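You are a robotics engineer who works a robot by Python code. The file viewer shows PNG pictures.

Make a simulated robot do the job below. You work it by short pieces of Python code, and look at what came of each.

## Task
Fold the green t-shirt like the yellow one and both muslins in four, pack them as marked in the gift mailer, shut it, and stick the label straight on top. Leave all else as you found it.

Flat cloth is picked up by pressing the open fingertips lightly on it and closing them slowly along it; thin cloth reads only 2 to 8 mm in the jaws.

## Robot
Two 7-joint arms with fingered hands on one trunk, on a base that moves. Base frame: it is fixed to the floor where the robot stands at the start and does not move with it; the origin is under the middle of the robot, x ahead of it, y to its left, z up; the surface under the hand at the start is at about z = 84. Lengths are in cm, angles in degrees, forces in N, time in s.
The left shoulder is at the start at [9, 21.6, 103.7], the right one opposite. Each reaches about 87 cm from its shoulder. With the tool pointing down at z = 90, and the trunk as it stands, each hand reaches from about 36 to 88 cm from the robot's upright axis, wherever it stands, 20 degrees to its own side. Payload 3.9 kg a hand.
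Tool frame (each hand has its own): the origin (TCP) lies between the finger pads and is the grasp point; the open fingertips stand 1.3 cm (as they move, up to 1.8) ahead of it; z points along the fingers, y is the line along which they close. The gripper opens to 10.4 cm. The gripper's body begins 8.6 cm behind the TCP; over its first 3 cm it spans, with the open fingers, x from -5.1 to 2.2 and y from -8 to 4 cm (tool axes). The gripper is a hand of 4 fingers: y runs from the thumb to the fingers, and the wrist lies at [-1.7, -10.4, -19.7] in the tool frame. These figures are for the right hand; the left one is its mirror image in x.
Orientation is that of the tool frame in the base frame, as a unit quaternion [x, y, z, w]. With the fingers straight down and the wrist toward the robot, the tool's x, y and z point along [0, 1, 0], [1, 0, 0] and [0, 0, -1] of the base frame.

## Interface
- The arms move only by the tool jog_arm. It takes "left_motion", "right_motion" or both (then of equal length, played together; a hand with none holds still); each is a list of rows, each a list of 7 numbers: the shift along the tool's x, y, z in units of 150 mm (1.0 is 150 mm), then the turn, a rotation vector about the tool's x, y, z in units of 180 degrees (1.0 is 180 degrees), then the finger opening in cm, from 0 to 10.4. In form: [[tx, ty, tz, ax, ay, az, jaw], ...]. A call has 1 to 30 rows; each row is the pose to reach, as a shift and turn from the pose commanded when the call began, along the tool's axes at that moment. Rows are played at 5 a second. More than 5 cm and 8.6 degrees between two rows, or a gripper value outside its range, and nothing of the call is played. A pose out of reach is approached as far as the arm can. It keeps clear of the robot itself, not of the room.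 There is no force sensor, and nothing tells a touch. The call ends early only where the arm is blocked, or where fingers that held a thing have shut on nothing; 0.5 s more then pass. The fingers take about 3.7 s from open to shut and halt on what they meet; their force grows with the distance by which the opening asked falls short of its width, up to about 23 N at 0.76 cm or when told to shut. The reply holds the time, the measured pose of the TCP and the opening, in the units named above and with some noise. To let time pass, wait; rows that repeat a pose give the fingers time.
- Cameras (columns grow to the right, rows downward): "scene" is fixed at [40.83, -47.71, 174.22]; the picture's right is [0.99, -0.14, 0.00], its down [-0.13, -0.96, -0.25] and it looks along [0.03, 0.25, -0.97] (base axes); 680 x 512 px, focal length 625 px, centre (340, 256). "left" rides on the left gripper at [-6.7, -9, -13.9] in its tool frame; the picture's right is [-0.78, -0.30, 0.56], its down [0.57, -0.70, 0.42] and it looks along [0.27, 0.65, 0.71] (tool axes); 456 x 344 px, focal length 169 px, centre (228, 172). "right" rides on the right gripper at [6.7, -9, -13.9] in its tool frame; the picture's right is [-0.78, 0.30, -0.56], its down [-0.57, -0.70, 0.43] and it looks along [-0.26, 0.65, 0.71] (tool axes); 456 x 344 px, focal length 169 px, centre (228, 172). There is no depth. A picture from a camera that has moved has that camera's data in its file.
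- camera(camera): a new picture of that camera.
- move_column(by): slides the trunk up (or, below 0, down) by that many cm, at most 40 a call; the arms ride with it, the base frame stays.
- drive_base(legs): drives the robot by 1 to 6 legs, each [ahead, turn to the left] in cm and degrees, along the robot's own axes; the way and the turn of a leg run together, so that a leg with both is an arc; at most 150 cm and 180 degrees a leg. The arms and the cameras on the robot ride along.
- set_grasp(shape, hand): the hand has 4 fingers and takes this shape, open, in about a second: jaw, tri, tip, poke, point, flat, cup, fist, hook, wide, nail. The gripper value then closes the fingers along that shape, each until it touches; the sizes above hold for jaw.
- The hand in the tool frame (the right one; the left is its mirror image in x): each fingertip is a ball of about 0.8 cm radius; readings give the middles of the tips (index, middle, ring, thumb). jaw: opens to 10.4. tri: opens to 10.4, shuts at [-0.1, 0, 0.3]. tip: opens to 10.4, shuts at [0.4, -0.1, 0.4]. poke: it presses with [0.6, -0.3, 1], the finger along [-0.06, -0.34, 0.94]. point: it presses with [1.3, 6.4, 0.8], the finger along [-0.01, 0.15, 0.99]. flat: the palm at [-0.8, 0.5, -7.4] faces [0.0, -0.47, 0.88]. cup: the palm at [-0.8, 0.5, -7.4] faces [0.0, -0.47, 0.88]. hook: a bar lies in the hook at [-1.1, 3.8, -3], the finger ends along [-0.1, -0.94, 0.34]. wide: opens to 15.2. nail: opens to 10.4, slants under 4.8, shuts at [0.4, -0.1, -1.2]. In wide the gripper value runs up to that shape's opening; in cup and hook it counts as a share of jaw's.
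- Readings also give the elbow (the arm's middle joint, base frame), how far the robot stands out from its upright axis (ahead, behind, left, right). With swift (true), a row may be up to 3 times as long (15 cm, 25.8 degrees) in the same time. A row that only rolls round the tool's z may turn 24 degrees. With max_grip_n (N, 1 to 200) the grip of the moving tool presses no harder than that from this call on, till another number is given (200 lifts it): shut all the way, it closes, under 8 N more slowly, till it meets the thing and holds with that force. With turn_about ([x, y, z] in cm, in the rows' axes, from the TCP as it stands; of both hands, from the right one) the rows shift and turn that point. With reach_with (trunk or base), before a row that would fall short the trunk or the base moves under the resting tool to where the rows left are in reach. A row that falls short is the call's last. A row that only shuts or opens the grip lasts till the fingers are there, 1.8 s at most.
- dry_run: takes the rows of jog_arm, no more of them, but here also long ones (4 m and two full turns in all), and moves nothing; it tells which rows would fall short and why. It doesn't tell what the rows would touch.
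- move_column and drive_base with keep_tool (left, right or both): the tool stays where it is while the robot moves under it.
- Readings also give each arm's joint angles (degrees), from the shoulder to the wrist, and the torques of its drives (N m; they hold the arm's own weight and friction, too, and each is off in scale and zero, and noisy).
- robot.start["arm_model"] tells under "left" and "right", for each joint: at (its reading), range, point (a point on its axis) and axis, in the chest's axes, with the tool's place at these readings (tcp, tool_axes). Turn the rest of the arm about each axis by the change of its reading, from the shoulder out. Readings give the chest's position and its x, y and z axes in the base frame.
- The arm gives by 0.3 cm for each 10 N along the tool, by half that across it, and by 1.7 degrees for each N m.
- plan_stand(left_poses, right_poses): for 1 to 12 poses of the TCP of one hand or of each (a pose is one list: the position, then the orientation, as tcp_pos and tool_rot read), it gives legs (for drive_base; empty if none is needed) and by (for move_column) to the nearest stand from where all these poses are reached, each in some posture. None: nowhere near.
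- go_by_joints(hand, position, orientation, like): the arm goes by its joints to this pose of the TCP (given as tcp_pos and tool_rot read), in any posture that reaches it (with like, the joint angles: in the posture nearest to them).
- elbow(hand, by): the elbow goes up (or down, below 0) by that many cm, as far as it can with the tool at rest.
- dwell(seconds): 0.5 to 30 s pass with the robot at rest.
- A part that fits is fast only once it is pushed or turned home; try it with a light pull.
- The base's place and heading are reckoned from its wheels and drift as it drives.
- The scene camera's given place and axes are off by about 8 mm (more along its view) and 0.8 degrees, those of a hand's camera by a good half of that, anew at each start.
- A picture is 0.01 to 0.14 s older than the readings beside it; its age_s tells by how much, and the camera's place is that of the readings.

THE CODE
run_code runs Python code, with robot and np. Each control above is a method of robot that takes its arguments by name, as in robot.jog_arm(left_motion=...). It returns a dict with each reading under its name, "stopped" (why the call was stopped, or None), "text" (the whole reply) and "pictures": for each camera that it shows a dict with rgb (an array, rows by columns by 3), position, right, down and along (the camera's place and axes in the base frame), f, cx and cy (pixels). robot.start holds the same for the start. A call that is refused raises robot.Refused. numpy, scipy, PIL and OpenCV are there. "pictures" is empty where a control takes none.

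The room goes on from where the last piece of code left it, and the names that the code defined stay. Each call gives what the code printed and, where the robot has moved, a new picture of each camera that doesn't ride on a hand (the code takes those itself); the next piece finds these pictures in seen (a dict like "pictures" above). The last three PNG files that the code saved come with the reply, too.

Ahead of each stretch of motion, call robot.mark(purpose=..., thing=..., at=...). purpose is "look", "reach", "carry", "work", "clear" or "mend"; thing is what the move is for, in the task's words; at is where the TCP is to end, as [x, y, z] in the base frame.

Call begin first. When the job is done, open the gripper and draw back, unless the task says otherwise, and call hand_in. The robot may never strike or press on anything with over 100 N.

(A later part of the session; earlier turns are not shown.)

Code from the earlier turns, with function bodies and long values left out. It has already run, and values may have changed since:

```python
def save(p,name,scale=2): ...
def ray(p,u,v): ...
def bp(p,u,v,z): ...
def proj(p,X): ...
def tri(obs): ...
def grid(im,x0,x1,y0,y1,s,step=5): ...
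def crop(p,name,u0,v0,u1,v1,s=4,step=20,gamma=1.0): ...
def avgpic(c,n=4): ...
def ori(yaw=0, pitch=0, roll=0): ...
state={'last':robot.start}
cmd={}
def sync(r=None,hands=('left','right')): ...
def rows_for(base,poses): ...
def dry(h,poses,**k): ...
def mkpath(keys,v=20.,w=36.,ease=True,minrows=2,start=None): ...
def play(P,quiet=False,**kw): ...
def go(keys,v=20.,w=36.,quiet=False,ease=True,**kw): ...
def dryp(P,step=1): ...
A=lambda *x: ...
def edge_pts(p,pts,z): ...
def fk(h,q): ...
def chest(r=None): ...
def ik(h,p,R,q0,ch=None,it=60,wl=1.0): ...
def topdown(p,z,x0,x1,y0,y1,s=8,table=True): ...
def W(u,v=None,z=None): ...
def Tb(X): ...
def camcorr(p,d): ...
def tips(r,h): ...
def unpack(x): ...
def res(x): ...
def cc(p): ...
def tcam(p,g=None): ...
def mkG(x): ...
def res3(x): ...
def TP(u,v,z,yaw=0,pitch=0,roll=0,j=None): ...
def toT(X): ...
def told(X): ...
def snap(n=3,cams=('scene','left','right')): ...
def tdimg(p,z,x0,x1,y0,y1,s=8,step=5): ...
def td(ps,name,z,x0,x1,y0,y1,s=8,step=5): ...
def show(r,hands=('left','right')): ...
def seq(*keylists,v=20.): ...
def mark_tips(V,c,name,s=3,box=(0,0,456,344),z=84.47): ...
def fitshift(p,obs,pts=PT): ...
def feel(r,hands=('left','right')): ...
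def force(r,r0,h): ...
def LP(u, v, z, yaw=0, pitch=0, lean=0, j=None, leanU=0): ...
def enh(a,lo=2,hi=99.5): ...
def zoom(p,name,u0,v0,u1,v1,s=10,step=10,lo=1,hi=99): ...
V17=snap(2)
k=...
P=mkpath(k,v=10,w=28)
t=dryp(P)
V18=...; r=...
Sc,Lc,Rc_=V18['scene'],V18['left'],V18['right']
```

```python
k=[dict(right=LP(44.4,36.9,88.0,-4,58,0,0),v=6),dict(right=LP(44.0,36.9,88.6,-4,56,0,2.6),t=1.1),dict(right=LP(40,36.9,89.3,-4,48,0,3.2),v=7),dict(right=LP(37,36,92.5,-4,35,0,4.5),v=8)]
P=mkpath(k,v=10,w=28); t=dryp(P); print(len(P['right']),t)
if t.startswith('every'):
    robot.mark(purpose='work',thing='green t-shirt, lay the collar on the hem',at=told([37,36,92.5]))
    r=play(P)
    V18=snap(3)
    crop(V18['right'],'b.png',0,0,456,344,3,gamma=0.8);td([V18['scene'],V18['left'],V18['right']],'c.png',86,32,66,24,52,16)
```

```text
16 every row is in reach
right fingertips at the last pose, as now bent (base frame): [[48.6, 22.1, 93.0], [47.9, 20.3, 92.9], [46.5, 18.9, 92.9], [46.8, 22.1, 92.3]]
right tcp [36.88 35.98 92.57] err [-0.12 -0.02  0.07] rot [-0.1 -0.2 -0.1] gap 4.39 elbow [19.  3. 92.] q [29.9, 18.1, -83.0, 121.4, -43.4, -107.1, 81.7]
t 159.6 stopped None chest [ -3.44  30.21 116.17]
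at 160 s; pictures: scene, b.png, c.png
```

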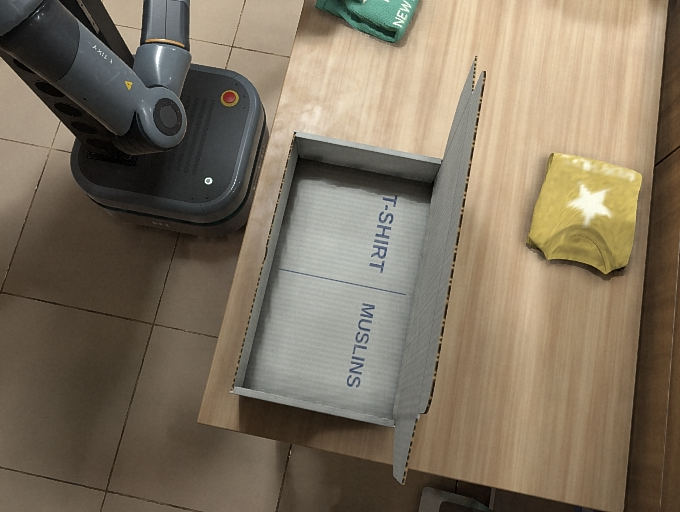

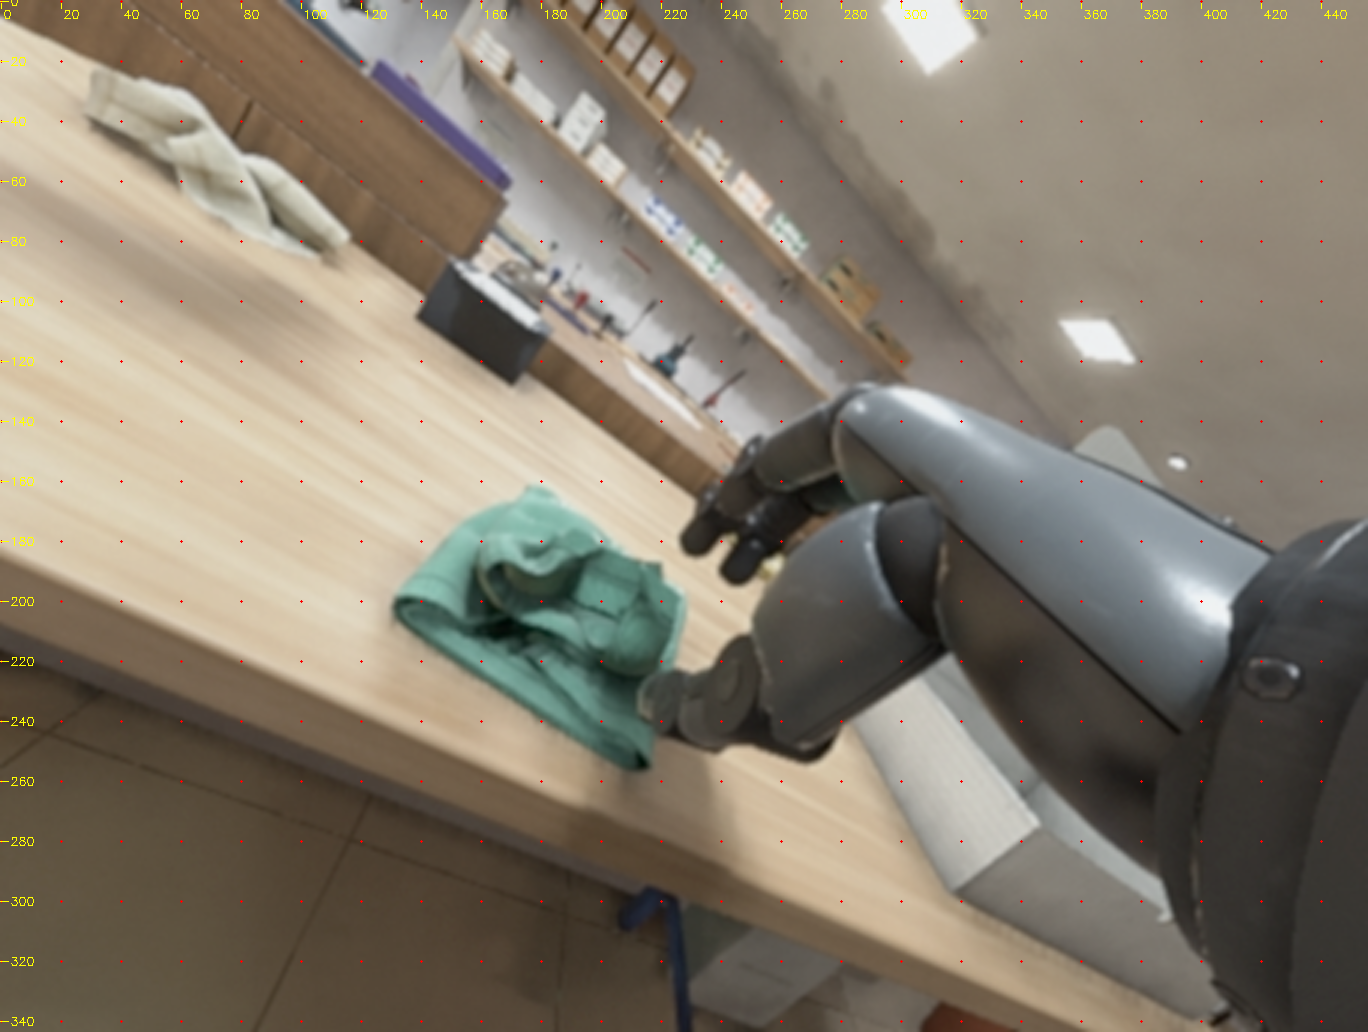

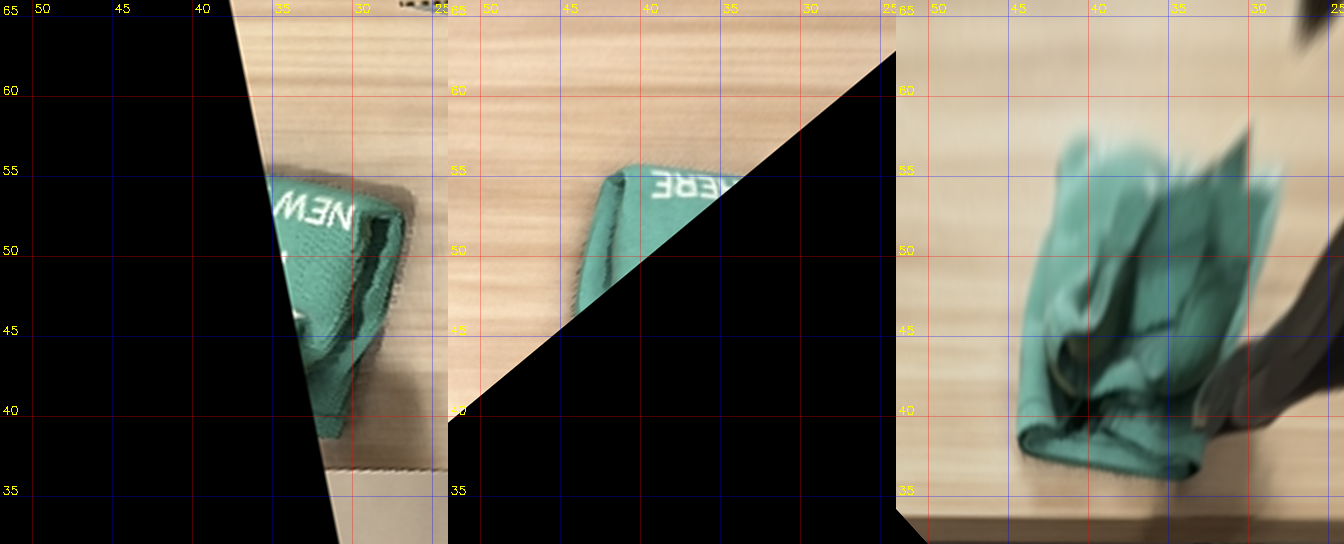

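```python
robot.mark(purpose='reach',thing='green t-shirt, curled collar',at=told([54,48,98]))
P=mkpath([dict(left=LP(54,48,98,0,0,0,2))],v=18); t=dryp(P); print(t)
if t.startswith('every'):
    r=play(P)
    V19=snap(4)
    zoom(V19['left'],'a.png',280,150,456,344,6);zoom(V19['right'],'b.png',120,150,240,270,9);td([V19['left']],'c.png',87,32,62,24,50,25)
```

```text
every row is in reach
left fingertips at the last pose, as now bent (base frame): [[69.4, 25.8, 97.6], [70.1, 27.7, 97.6], [70.8, 29.7, 97.9], [64.5, 28.5, 97.7]]
left tcp [53.99 47.96 97.89] err [-0.01 -0.04 -0.11] rot [0.1 0.2 0.4] gap 2.06 elbow [ 22.  75. 126.] q [93.5, 78.5, -90.8, 107.3, -106.4, 55.5, -123.4]
t 161.4 stopped None chest [ -3.45  30.22 116.18]
at 161 s; pictures: scene, a.png, b.png, c.png
```

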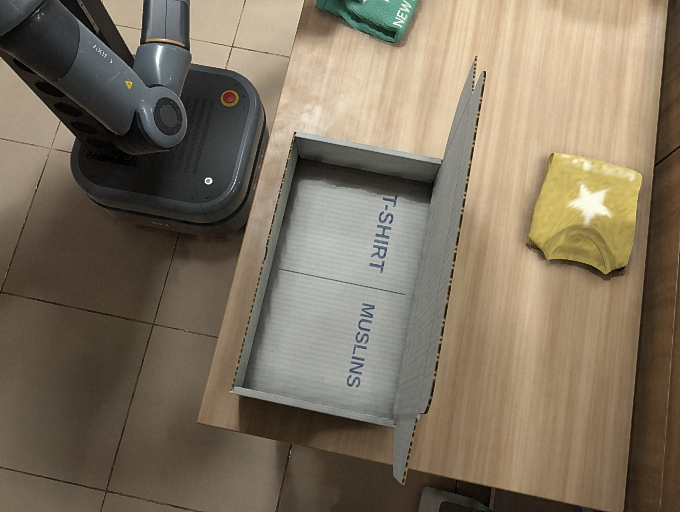

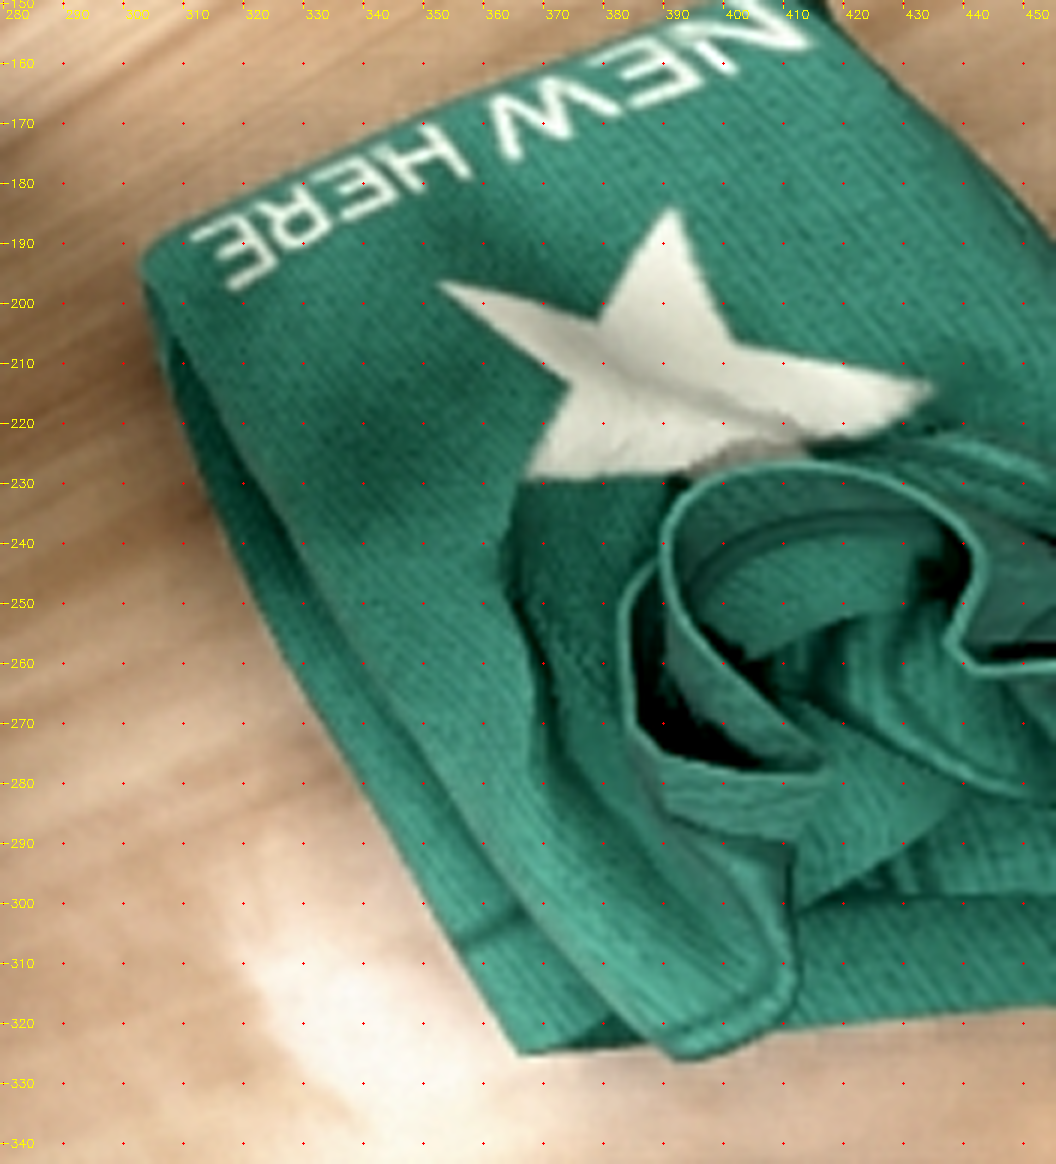

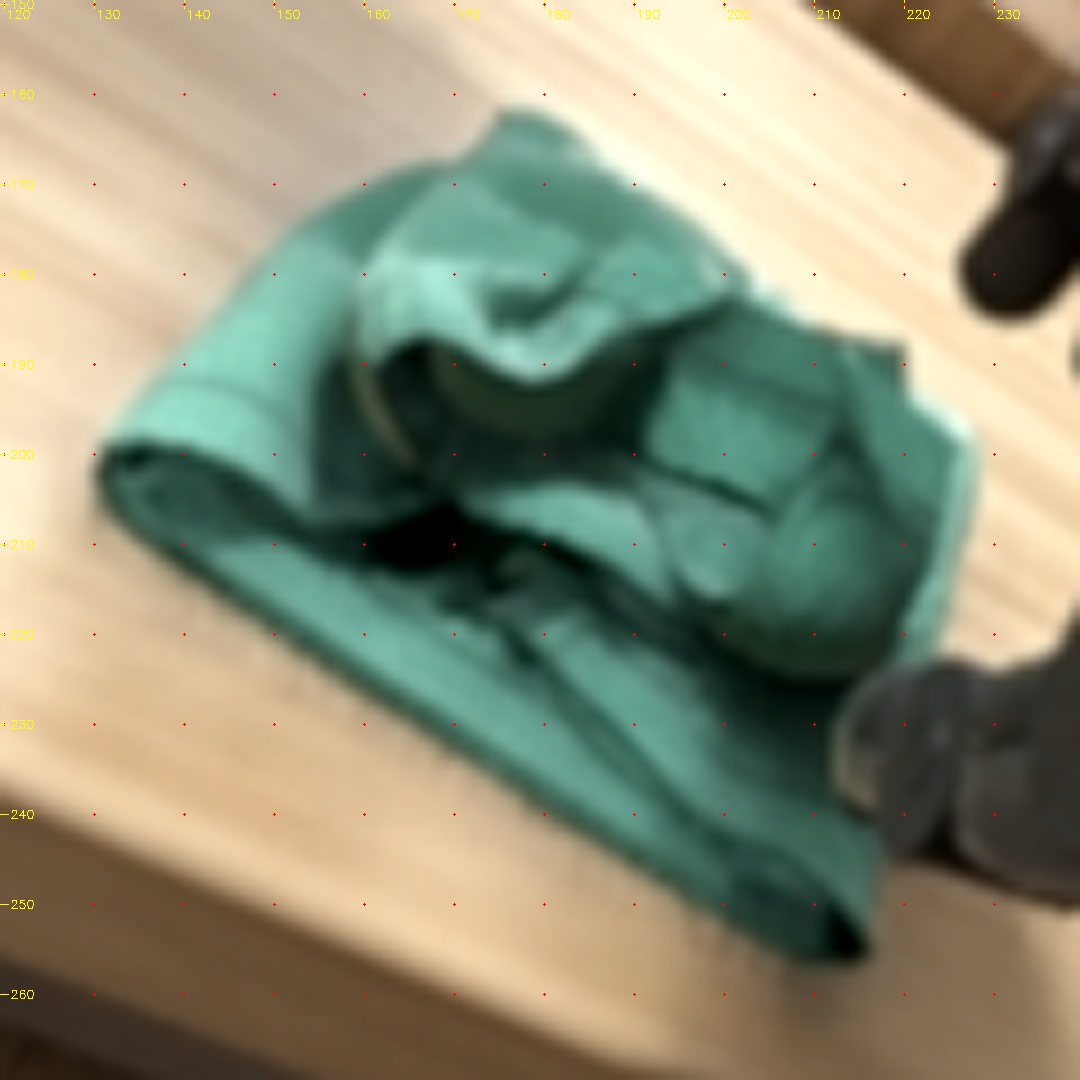

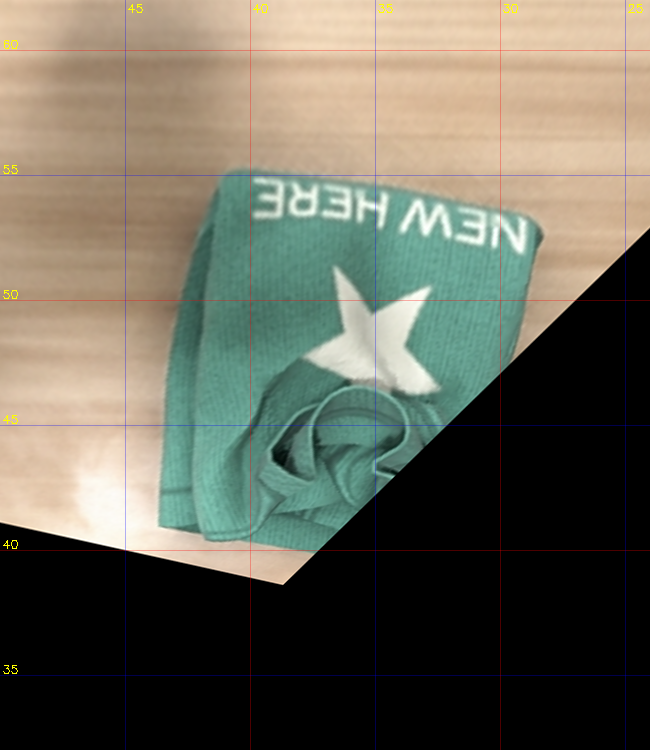

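```python
k=[dict(right=LP(43,36,95,-6,12,0,2),left=LP(56,54,102,0,0,0,2),t=0.9),dict(right=LP(49.5,35.7,91.5,-8,0,0,0.4),t=0.8),dict(right=LP(49.5,35.7,87.3,-8,0,0,0.4),v=8),
   dict(right=LP(44.5,36.4,87.1,-8,5,0,0.4),v=6),dict(right=LP(40,37.1,86.6,-8,10,0,0.4),v=6),dict(right=LP(38.5,37,90,-8,20,0,2),v=8)]
P=mkpath(k,v=14,w=30); t=dryp(P); print(len(P['right']),t)
if t.startswith('every'):
    robot.mark(purpose='work',thing='green t-shirt, smooth the collar',at=told([38.5,37,90]))
    r=play(P)
    V19=snap(3)
    zoom(V19['left'],'a.png',280,120,456,344,5);zoom(V19['right'],'b.png',100,120,280,300,6);td([V19['scene'],V19['left'],V19['right']],'c.png',86,30,62,24,50,18)
```

```text
24 every row is in reach
left fingertips at the last pose, as now bent (base frame): [[72.2, 31.3, 101.6], [73.1, 33.0, 101.7], [73.7, 34.9, 102.0], [69.5, 33.1, 101.8]]
right fingertips at the last pose, as now bent (base frame): [[51.9, 21.8, 90.7], [50.9, 20.0, 90.7], [49.9, 18.2, 91.0], [46.3, 23.6, 88.7]]
left tcp [ 55.99  54.01 101.97] err [-0.01  0.01 -0.03] rot [ 0.1  0.2 -0.1] gap 2.14 elbow [ 19.  76. 127.] q [93.5, 85.4, -89.0, 101.8, -97.6, 54.7, -138.1]
right tcp [38.4  36.99 90.02] err [-0.1  -0.01  0.02] rot [-0.1  0.   0. ] gap 1.94 elbow [20.  6. 92.] q [29.8, 12.6, -75.0, 117.9, -27.7, -109.9, 80.8]
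t 166.7 stopped None chest [ -3.46  30.2  116.14]
at 167 s; pictures: scene, a.png, b.png, c.png
```

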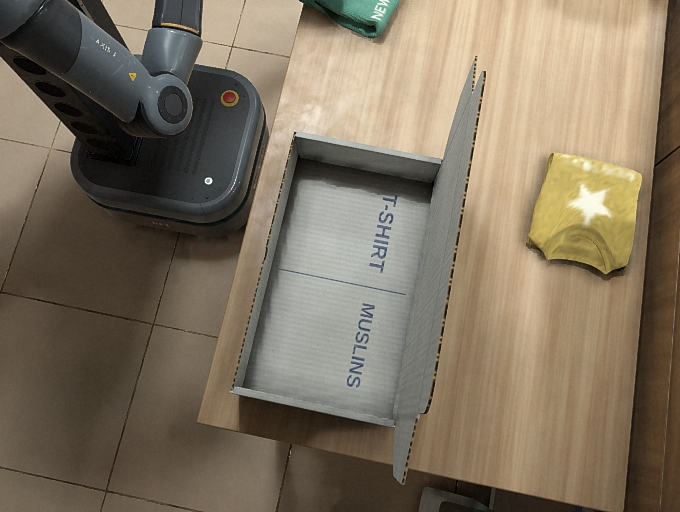

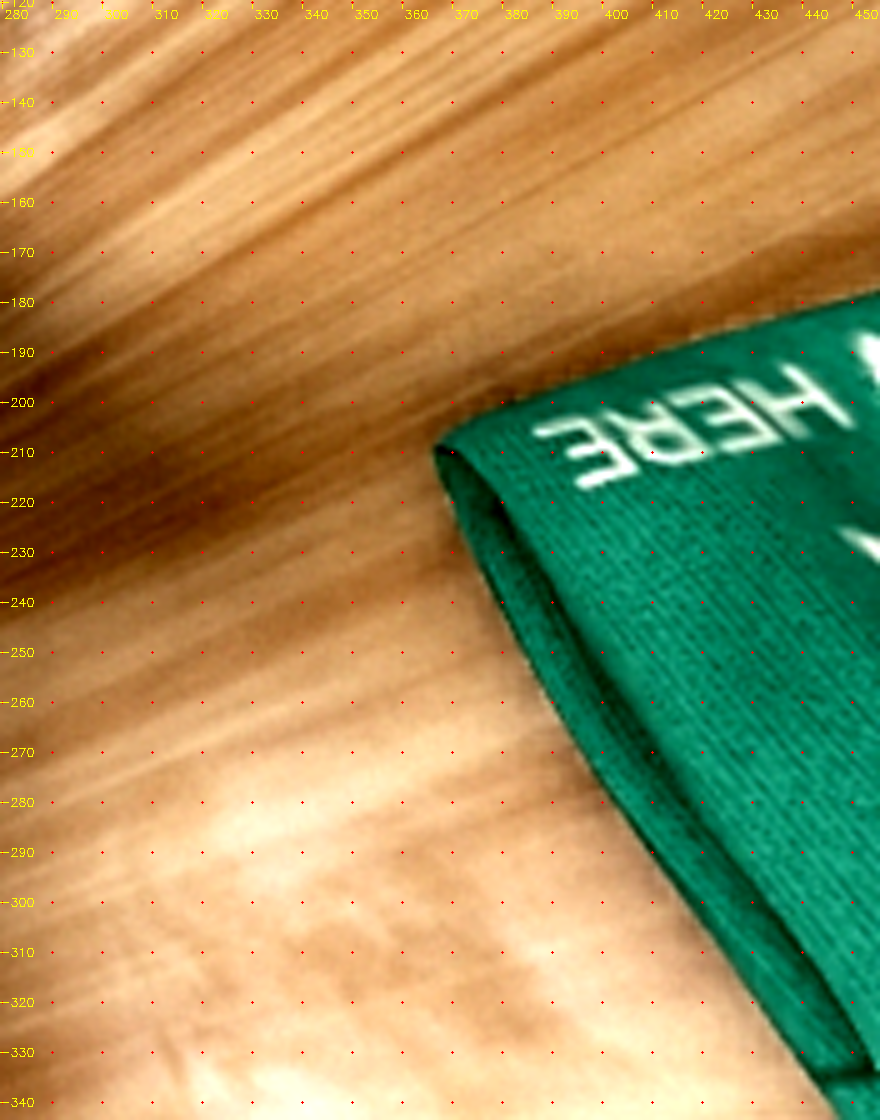

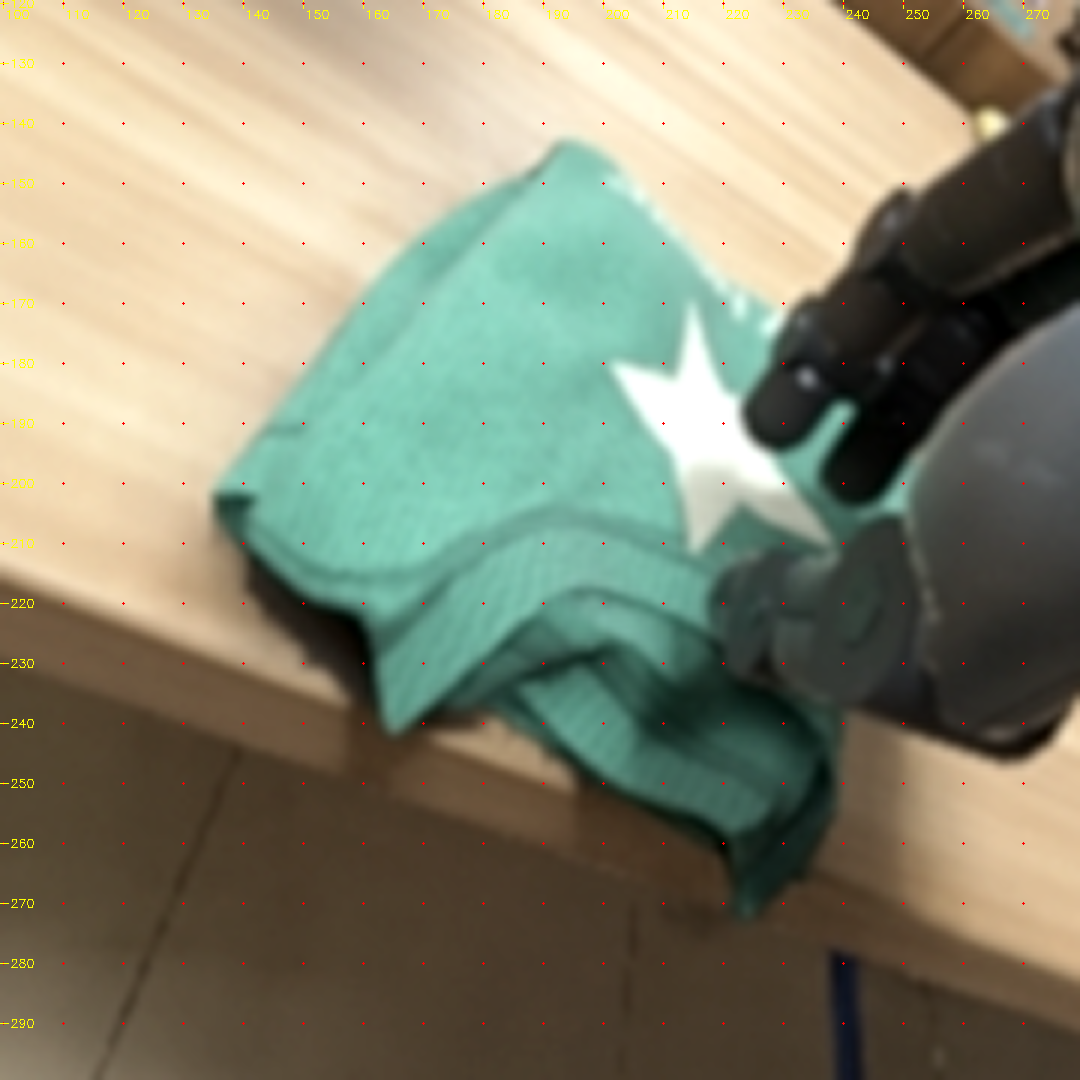

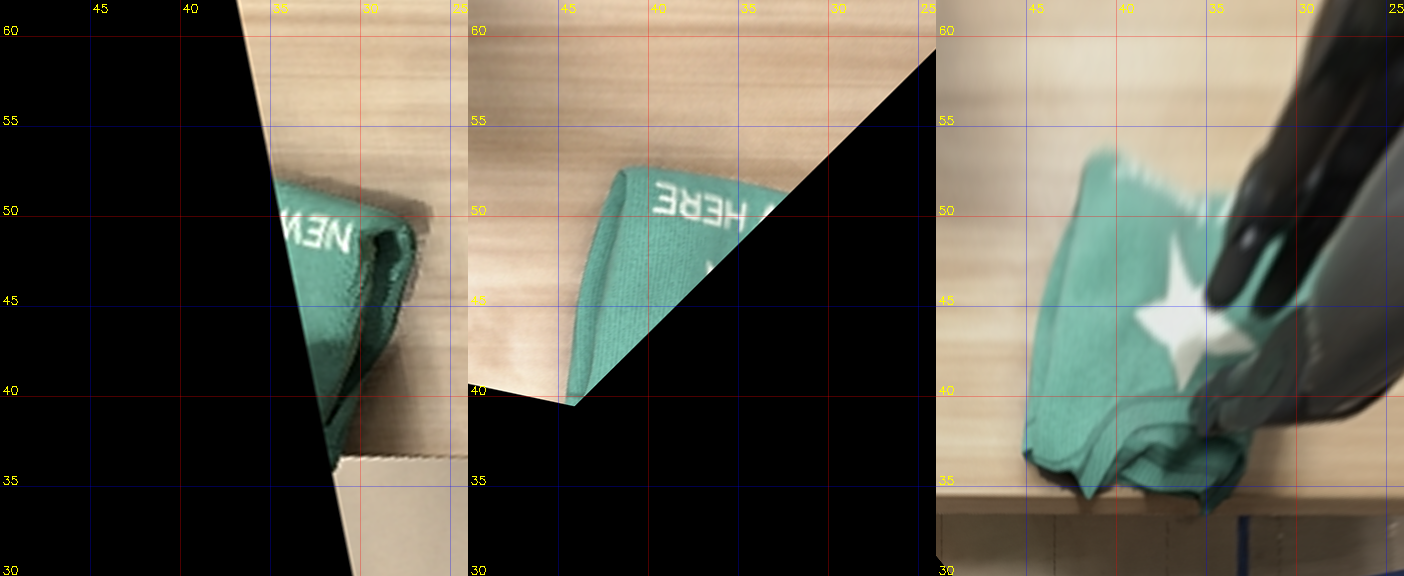

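```python
k=[dict(right=LP(42.5,36.6,88.5,-5,8,0,1.5)),dict(right=LP(43.3,36.6,85.9,-5,5,0,1.5),v=6),dict(right=LP(39.0,36.9,85.9,-5,8,0,1.5),v=5),dict(right=LP(37.5,37,89.5,-5,22,0,3),v=8),dict(right=LP(32,37,90,-3,38,0,5),v=10)]
P=mkpath(k,v=12,w=30); t=dryp(P); print(len(P['right']),t)
st={h:cmd[h] for h in cmd}
for yaw,pitch in [(-5,45),(5,45),(10,50)]:
    P2=seq(k,[dict(right=LP(30,37,85,yaw,pitch,0,5)),dict(right=LP(34.7,37,84.9,yaw,pitch,0,5))]); del P2['left']; print(yaw,pitch,dryp(P2).split('\n')[0])
```

```text
16 right hand would fall short: row 15, 16 (row 15: the arm would meet the robot's body; short by 0.6 cm and 1.0 degrees; the last pose is in reach with the trunk moved by 5.0 cm; with reach_with the robot looks for a place from which the rows are in reach)
right fingertips at the last pose, as now bent (base frame): [[44.4, 24.6, 90.8], [43.8, 22.8, 90.8], [42.8, 21.1, 91.1], [41.5, 25.0, 88.6]]
-5 45 right hand would fall short: row 15, 16, 17, 18 (row 15: the arm would meet the robot's body; short by 0.7 cm and 2.0 degrees; another posture of the arm reaches the last pose; with reach_with the robot looks for a place from which the rows are in reach)
5 45 right hand would fall short: row 15, 16, 17, 18 (row 15: the arm would meet the robot's body; short by 0.7 cm and 2.0 degrees; another posture of the arm reaches the last pose; with reach_with the robot looks for a place from which the rows are in reach)
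10 50 right hand would fall short: row 15, 16, 17, 18, 19, 20 (row 15: the arm would meet the robot's body; short by 0.7 cm and 2.0 degrees; another posture of the arm reaches the last pose; with reach_with the robot looks for a place from which the rows are in reach)
at 167 s; pictures: scene
```

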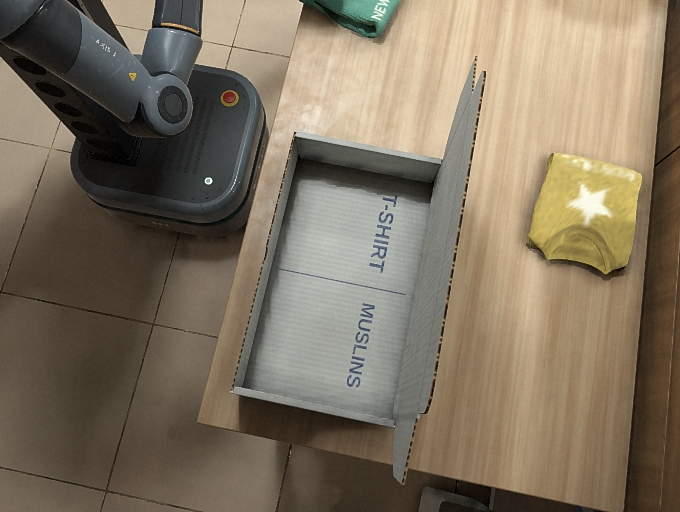

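```python
def PL(p): return [float(x) for x in (*p[0],*p[1].as_quat())]
poses=[LP(30,37,86,-5,45),LP(34.7,37,84.9,-5,45),LP(40,37,106,0,10),LP(47,-4,106,0,0),LP(46.5,-4,89,0,0)]
print(robot.plan_stand(right_poses=[PL(p) for p in poses])['text'])
for back in (6,9,12):
    c,Rc=chest(); c=c-Rc[:,0]*back; q=state['last']['right_joint angles']
    for p in poses:
        q,e,pts=ik('right',p[0],p[1],q,ch=(c,Rc)); print(back,round(e,2),q.round(0),toT(pts[[3,5]]).round(0).tolist())
```

```text
legs: []
by: 0.0
6 0.0 [  33.   18.  -95.  108.  -50. -108.   99.] [[14.0, 3.0, 92.0], [9.0, 37.0, 93.0]]
6 0.01 [  41.   20.  -96.  104.  -41. -105.  105.] [[18.0, 3.0, 95.0], [13.0, 37.0, 91.0]]
6 0.01 [  64.   23.  -56.  122.   25. -114.   82.] [[26.0, 5.0, 107.0], [26.0, 35.0, 124.0]]
6 0.0 [  28.   43.    6.  118.   42. -105.   22.] [[13.0, -11.0, 100.0], [37.0, -6.0, 126.0]]
6 0.0 [ 12.  17.   8. 115.  17. -91.   3.] [[7.0, -1.0, 90.0], [36.0, -6.0, 109.0]]
9 0.0 [  37.   19.  -95.  106.  -45. -106.  101.] [[13.0, 3.0, 94.0], [9.0, 37.0, 93.0]]
9 0.01 [  45.   21.  -96.  102.  -37. -103.  107.] [[16.0, 3.0, 97.0], [13.0, 37.0, 91.0]]
9 0.0 [  65.   24.  -55.  117.   26. -110.   79.] [[24.0, 4.0, 107.0], [26.0, 35.0, 124.0]]
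9 0.0 [  31.   47.    1.  112.   44. -100.   24.] [[11.0, -12.0, 102.0], [37.0, -6.0, 126.0]]
9 0.01 [ 15.  26.   3. 109.  23. -86.  10.] [[5.0, -4.0, 92.0], [36.0, -6.0, 109.0]]
12 0.0 [  42.   20.  -94.  104.  -40. -104.  104.] [[12.0, 3.0, 95.0], [9.0, 37.0, 93.0]]
12 0.0 [  49.   21.  -96.   99.  -32. -100.  110.] [[15.0, 3.0, 98.0], [13.0, 37.0, 91.0]]
12 0.0 [  71.   28.  -58.  113.   32. -103.   81.] [[21.0, 3.0, 111.0], [26.0, 35.0, 124.0]]
12 0.0 [ 36.  59.  -9. 106.  53. -90.  29.] [[8.0, -15.0, 107.0], [37.0, -6.0, 126.0]]
12 0.01 [ 18.  46. -10. 105.  36. -75.  24.] [[3.0, -12.0, 98.0], [36.0, -6.0, 109.0]]
at 167 s; pictures: scene
```

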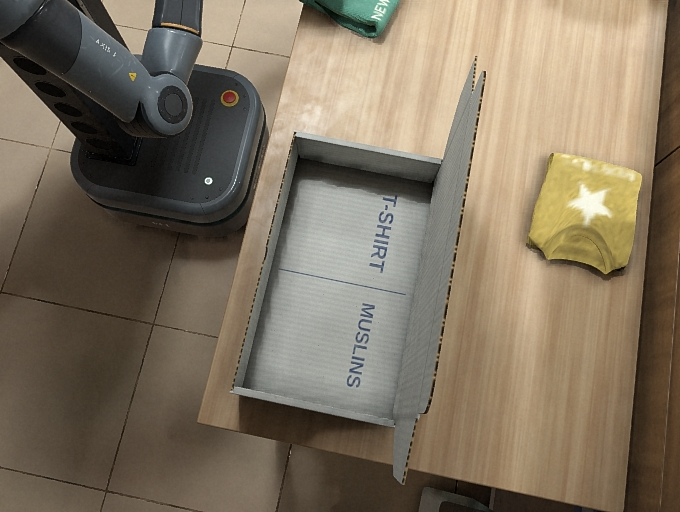

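```python
k=[dict(right=LP(42.5,36.6,88.5,-5,8,0,1.5)),dict(right=LP(43.3,36.6,85.9,-5,5,0,1.5),v=6),dict(right=LP(39.0,36.9,85.9,-5,8,0,1.5),v=5),dict(right=LP(38,37,90.5,-5,25,0,3),v=8)]
P=mkpath(k,v=12,w=30); t=dryp(P); print(len(P['right']),t)
if t.startswith('every'):
    robot.mark(purpose='work',thing='green t-shirt, slide to the table edge',at=told([39,36.9,85.9]))
    r=play(P)
    robot.mark(purpose='reach',thing='folded green t-shirt',at=told([31,37,90.5]))
    r=robot.drive_base(legs=[[-7,0]]); state['last']=r; sync(r); show(r)
    V20=snap(3)
    crop(V20['right'],'b.png',60,60,330,344,4);td([V20['scene'],V20['left'],V20['right']],'c.png',85.5,25,62,24,50,18)
```

```text
14 every row is in reach
right fingertips at the last pose, as now bent (base frame): [[50.2, 22.5, 90.9], [49.5, 20.7, 90.9], [48.5, 19.0, 91.3], [46.9, 23.1, 89.5]]
right tcp [37.9  36.97 90.56] err [-0.1  -0.03  0.06] rot [-0.   0.   0.1] gap 2.84 elbow [18.  5. 91.] q [27.4, 14.0, -76.9, 119.1, -34.6, -106.2, 78.8]
t 170.0 stopped None chest [ -3.47  30.2  116.14]
left tcp [ 49.14  53.94 101.89] err [0. 0. 0.] rot [0. 0. 0.] gap 2.14 elbow [ 12.  76. 127.] q [93.5, 85.4, -89.0, 101.8, -97.6, 54.7, -138.0]
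right tcp [31.06 36.93 90.49] err [0. 0. 0.] rot [0. 0. 0.] gap 2.87 elbow [11.  5. 91.] q [27.4, 13.9, -76.8, 119.0, -34.5, -106.1, 78.9]
t 171.7 stopped None chest [-10.31  30.15 116.13]
at 172 s; pictures: scene, b.png, c.png
```

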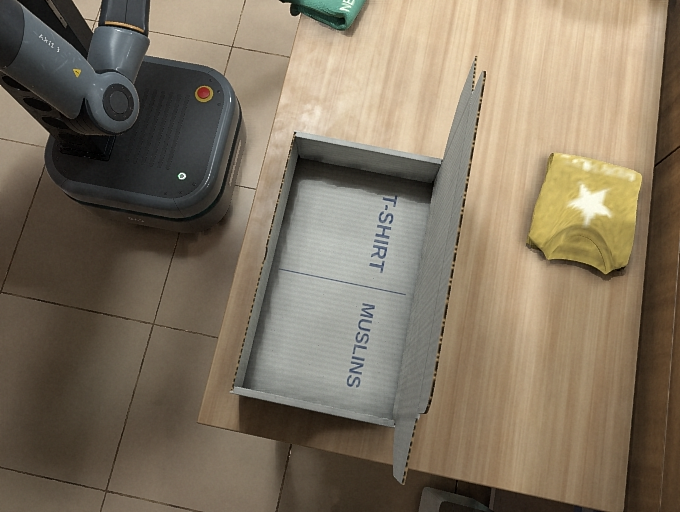

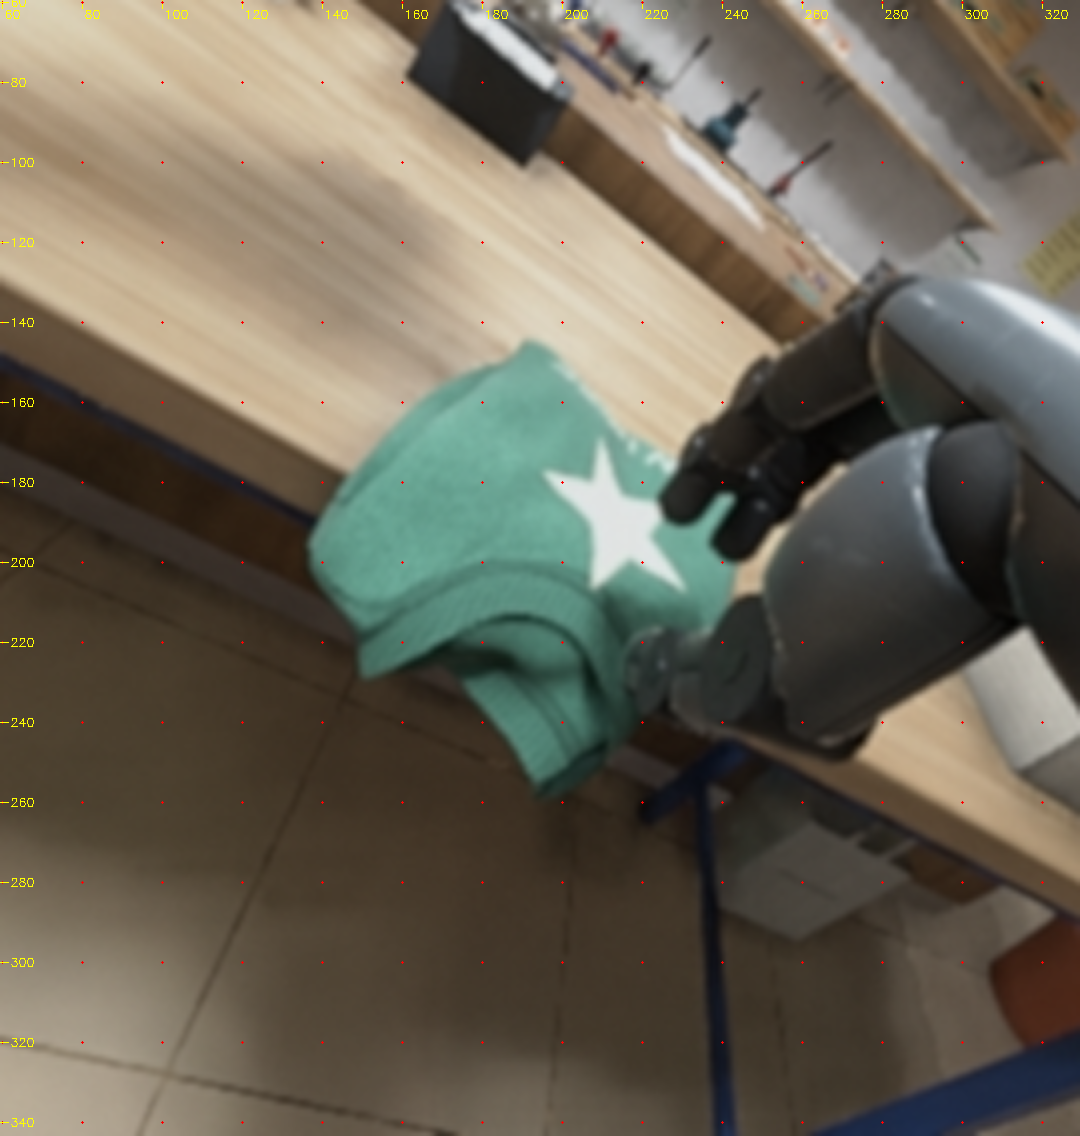

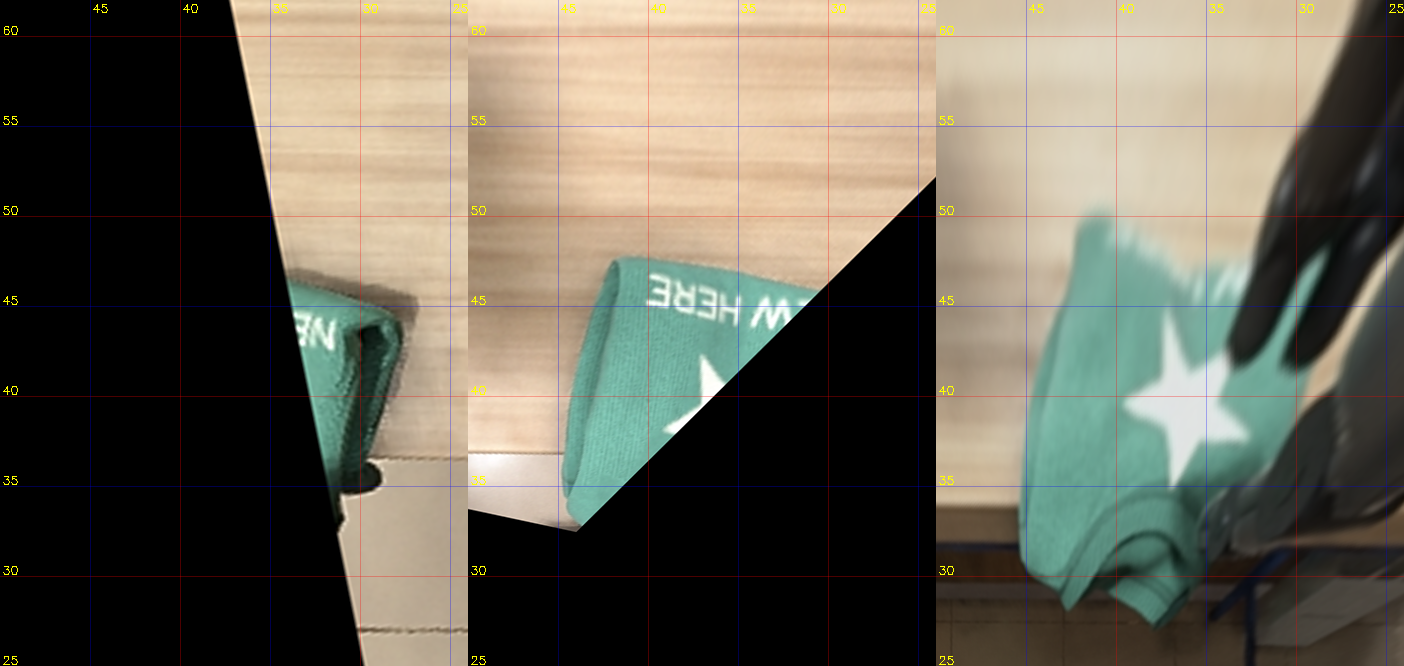

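```python
for yaw,pitch in [(-8,68),(0,65),(5,60)]:
    k=[dict(right=LP(27,38.5,89,yaw,pitch-20,0,6),t=1.0),dict(right=LP(27.5,39,84.6,yaw,pitch,0,8),t=0.9)]
    P=seq(k,[dict(right=LP(35.5,39,84.3,yaw,pitch,0,8))]); del P['left']; t=dryp(P); print(yaw,pitch,t.split('\n')[0])
    if t.startswith('every'): break
if t.startswith('every'):
    GY,GP=yaw,pitch
    r=go(k,v=12,w=30)
    V21=snap(3)
    mark_tips(V21,'right','b.png',5,(110,110,330,300),z=83.6);crop(V21['scene'],'a.png',250,0,400,60,8,step=10)
```

```text
-8 68 every row is in reach
right tcp [27.4  38.99 84.64] err [-0.1  -0.01  0.04] rot [-0.1  0.   0.1] gap 8.16 elbow [ 5.  7. 88.] q [15.3, 9.0, -87.5, 83.2, -87.6, -99.7, 103.4]
t 174.4 stopped None chest [-10.44  30.13 116.15]
at 174 s; pictures: scene, b.png, a.png
```

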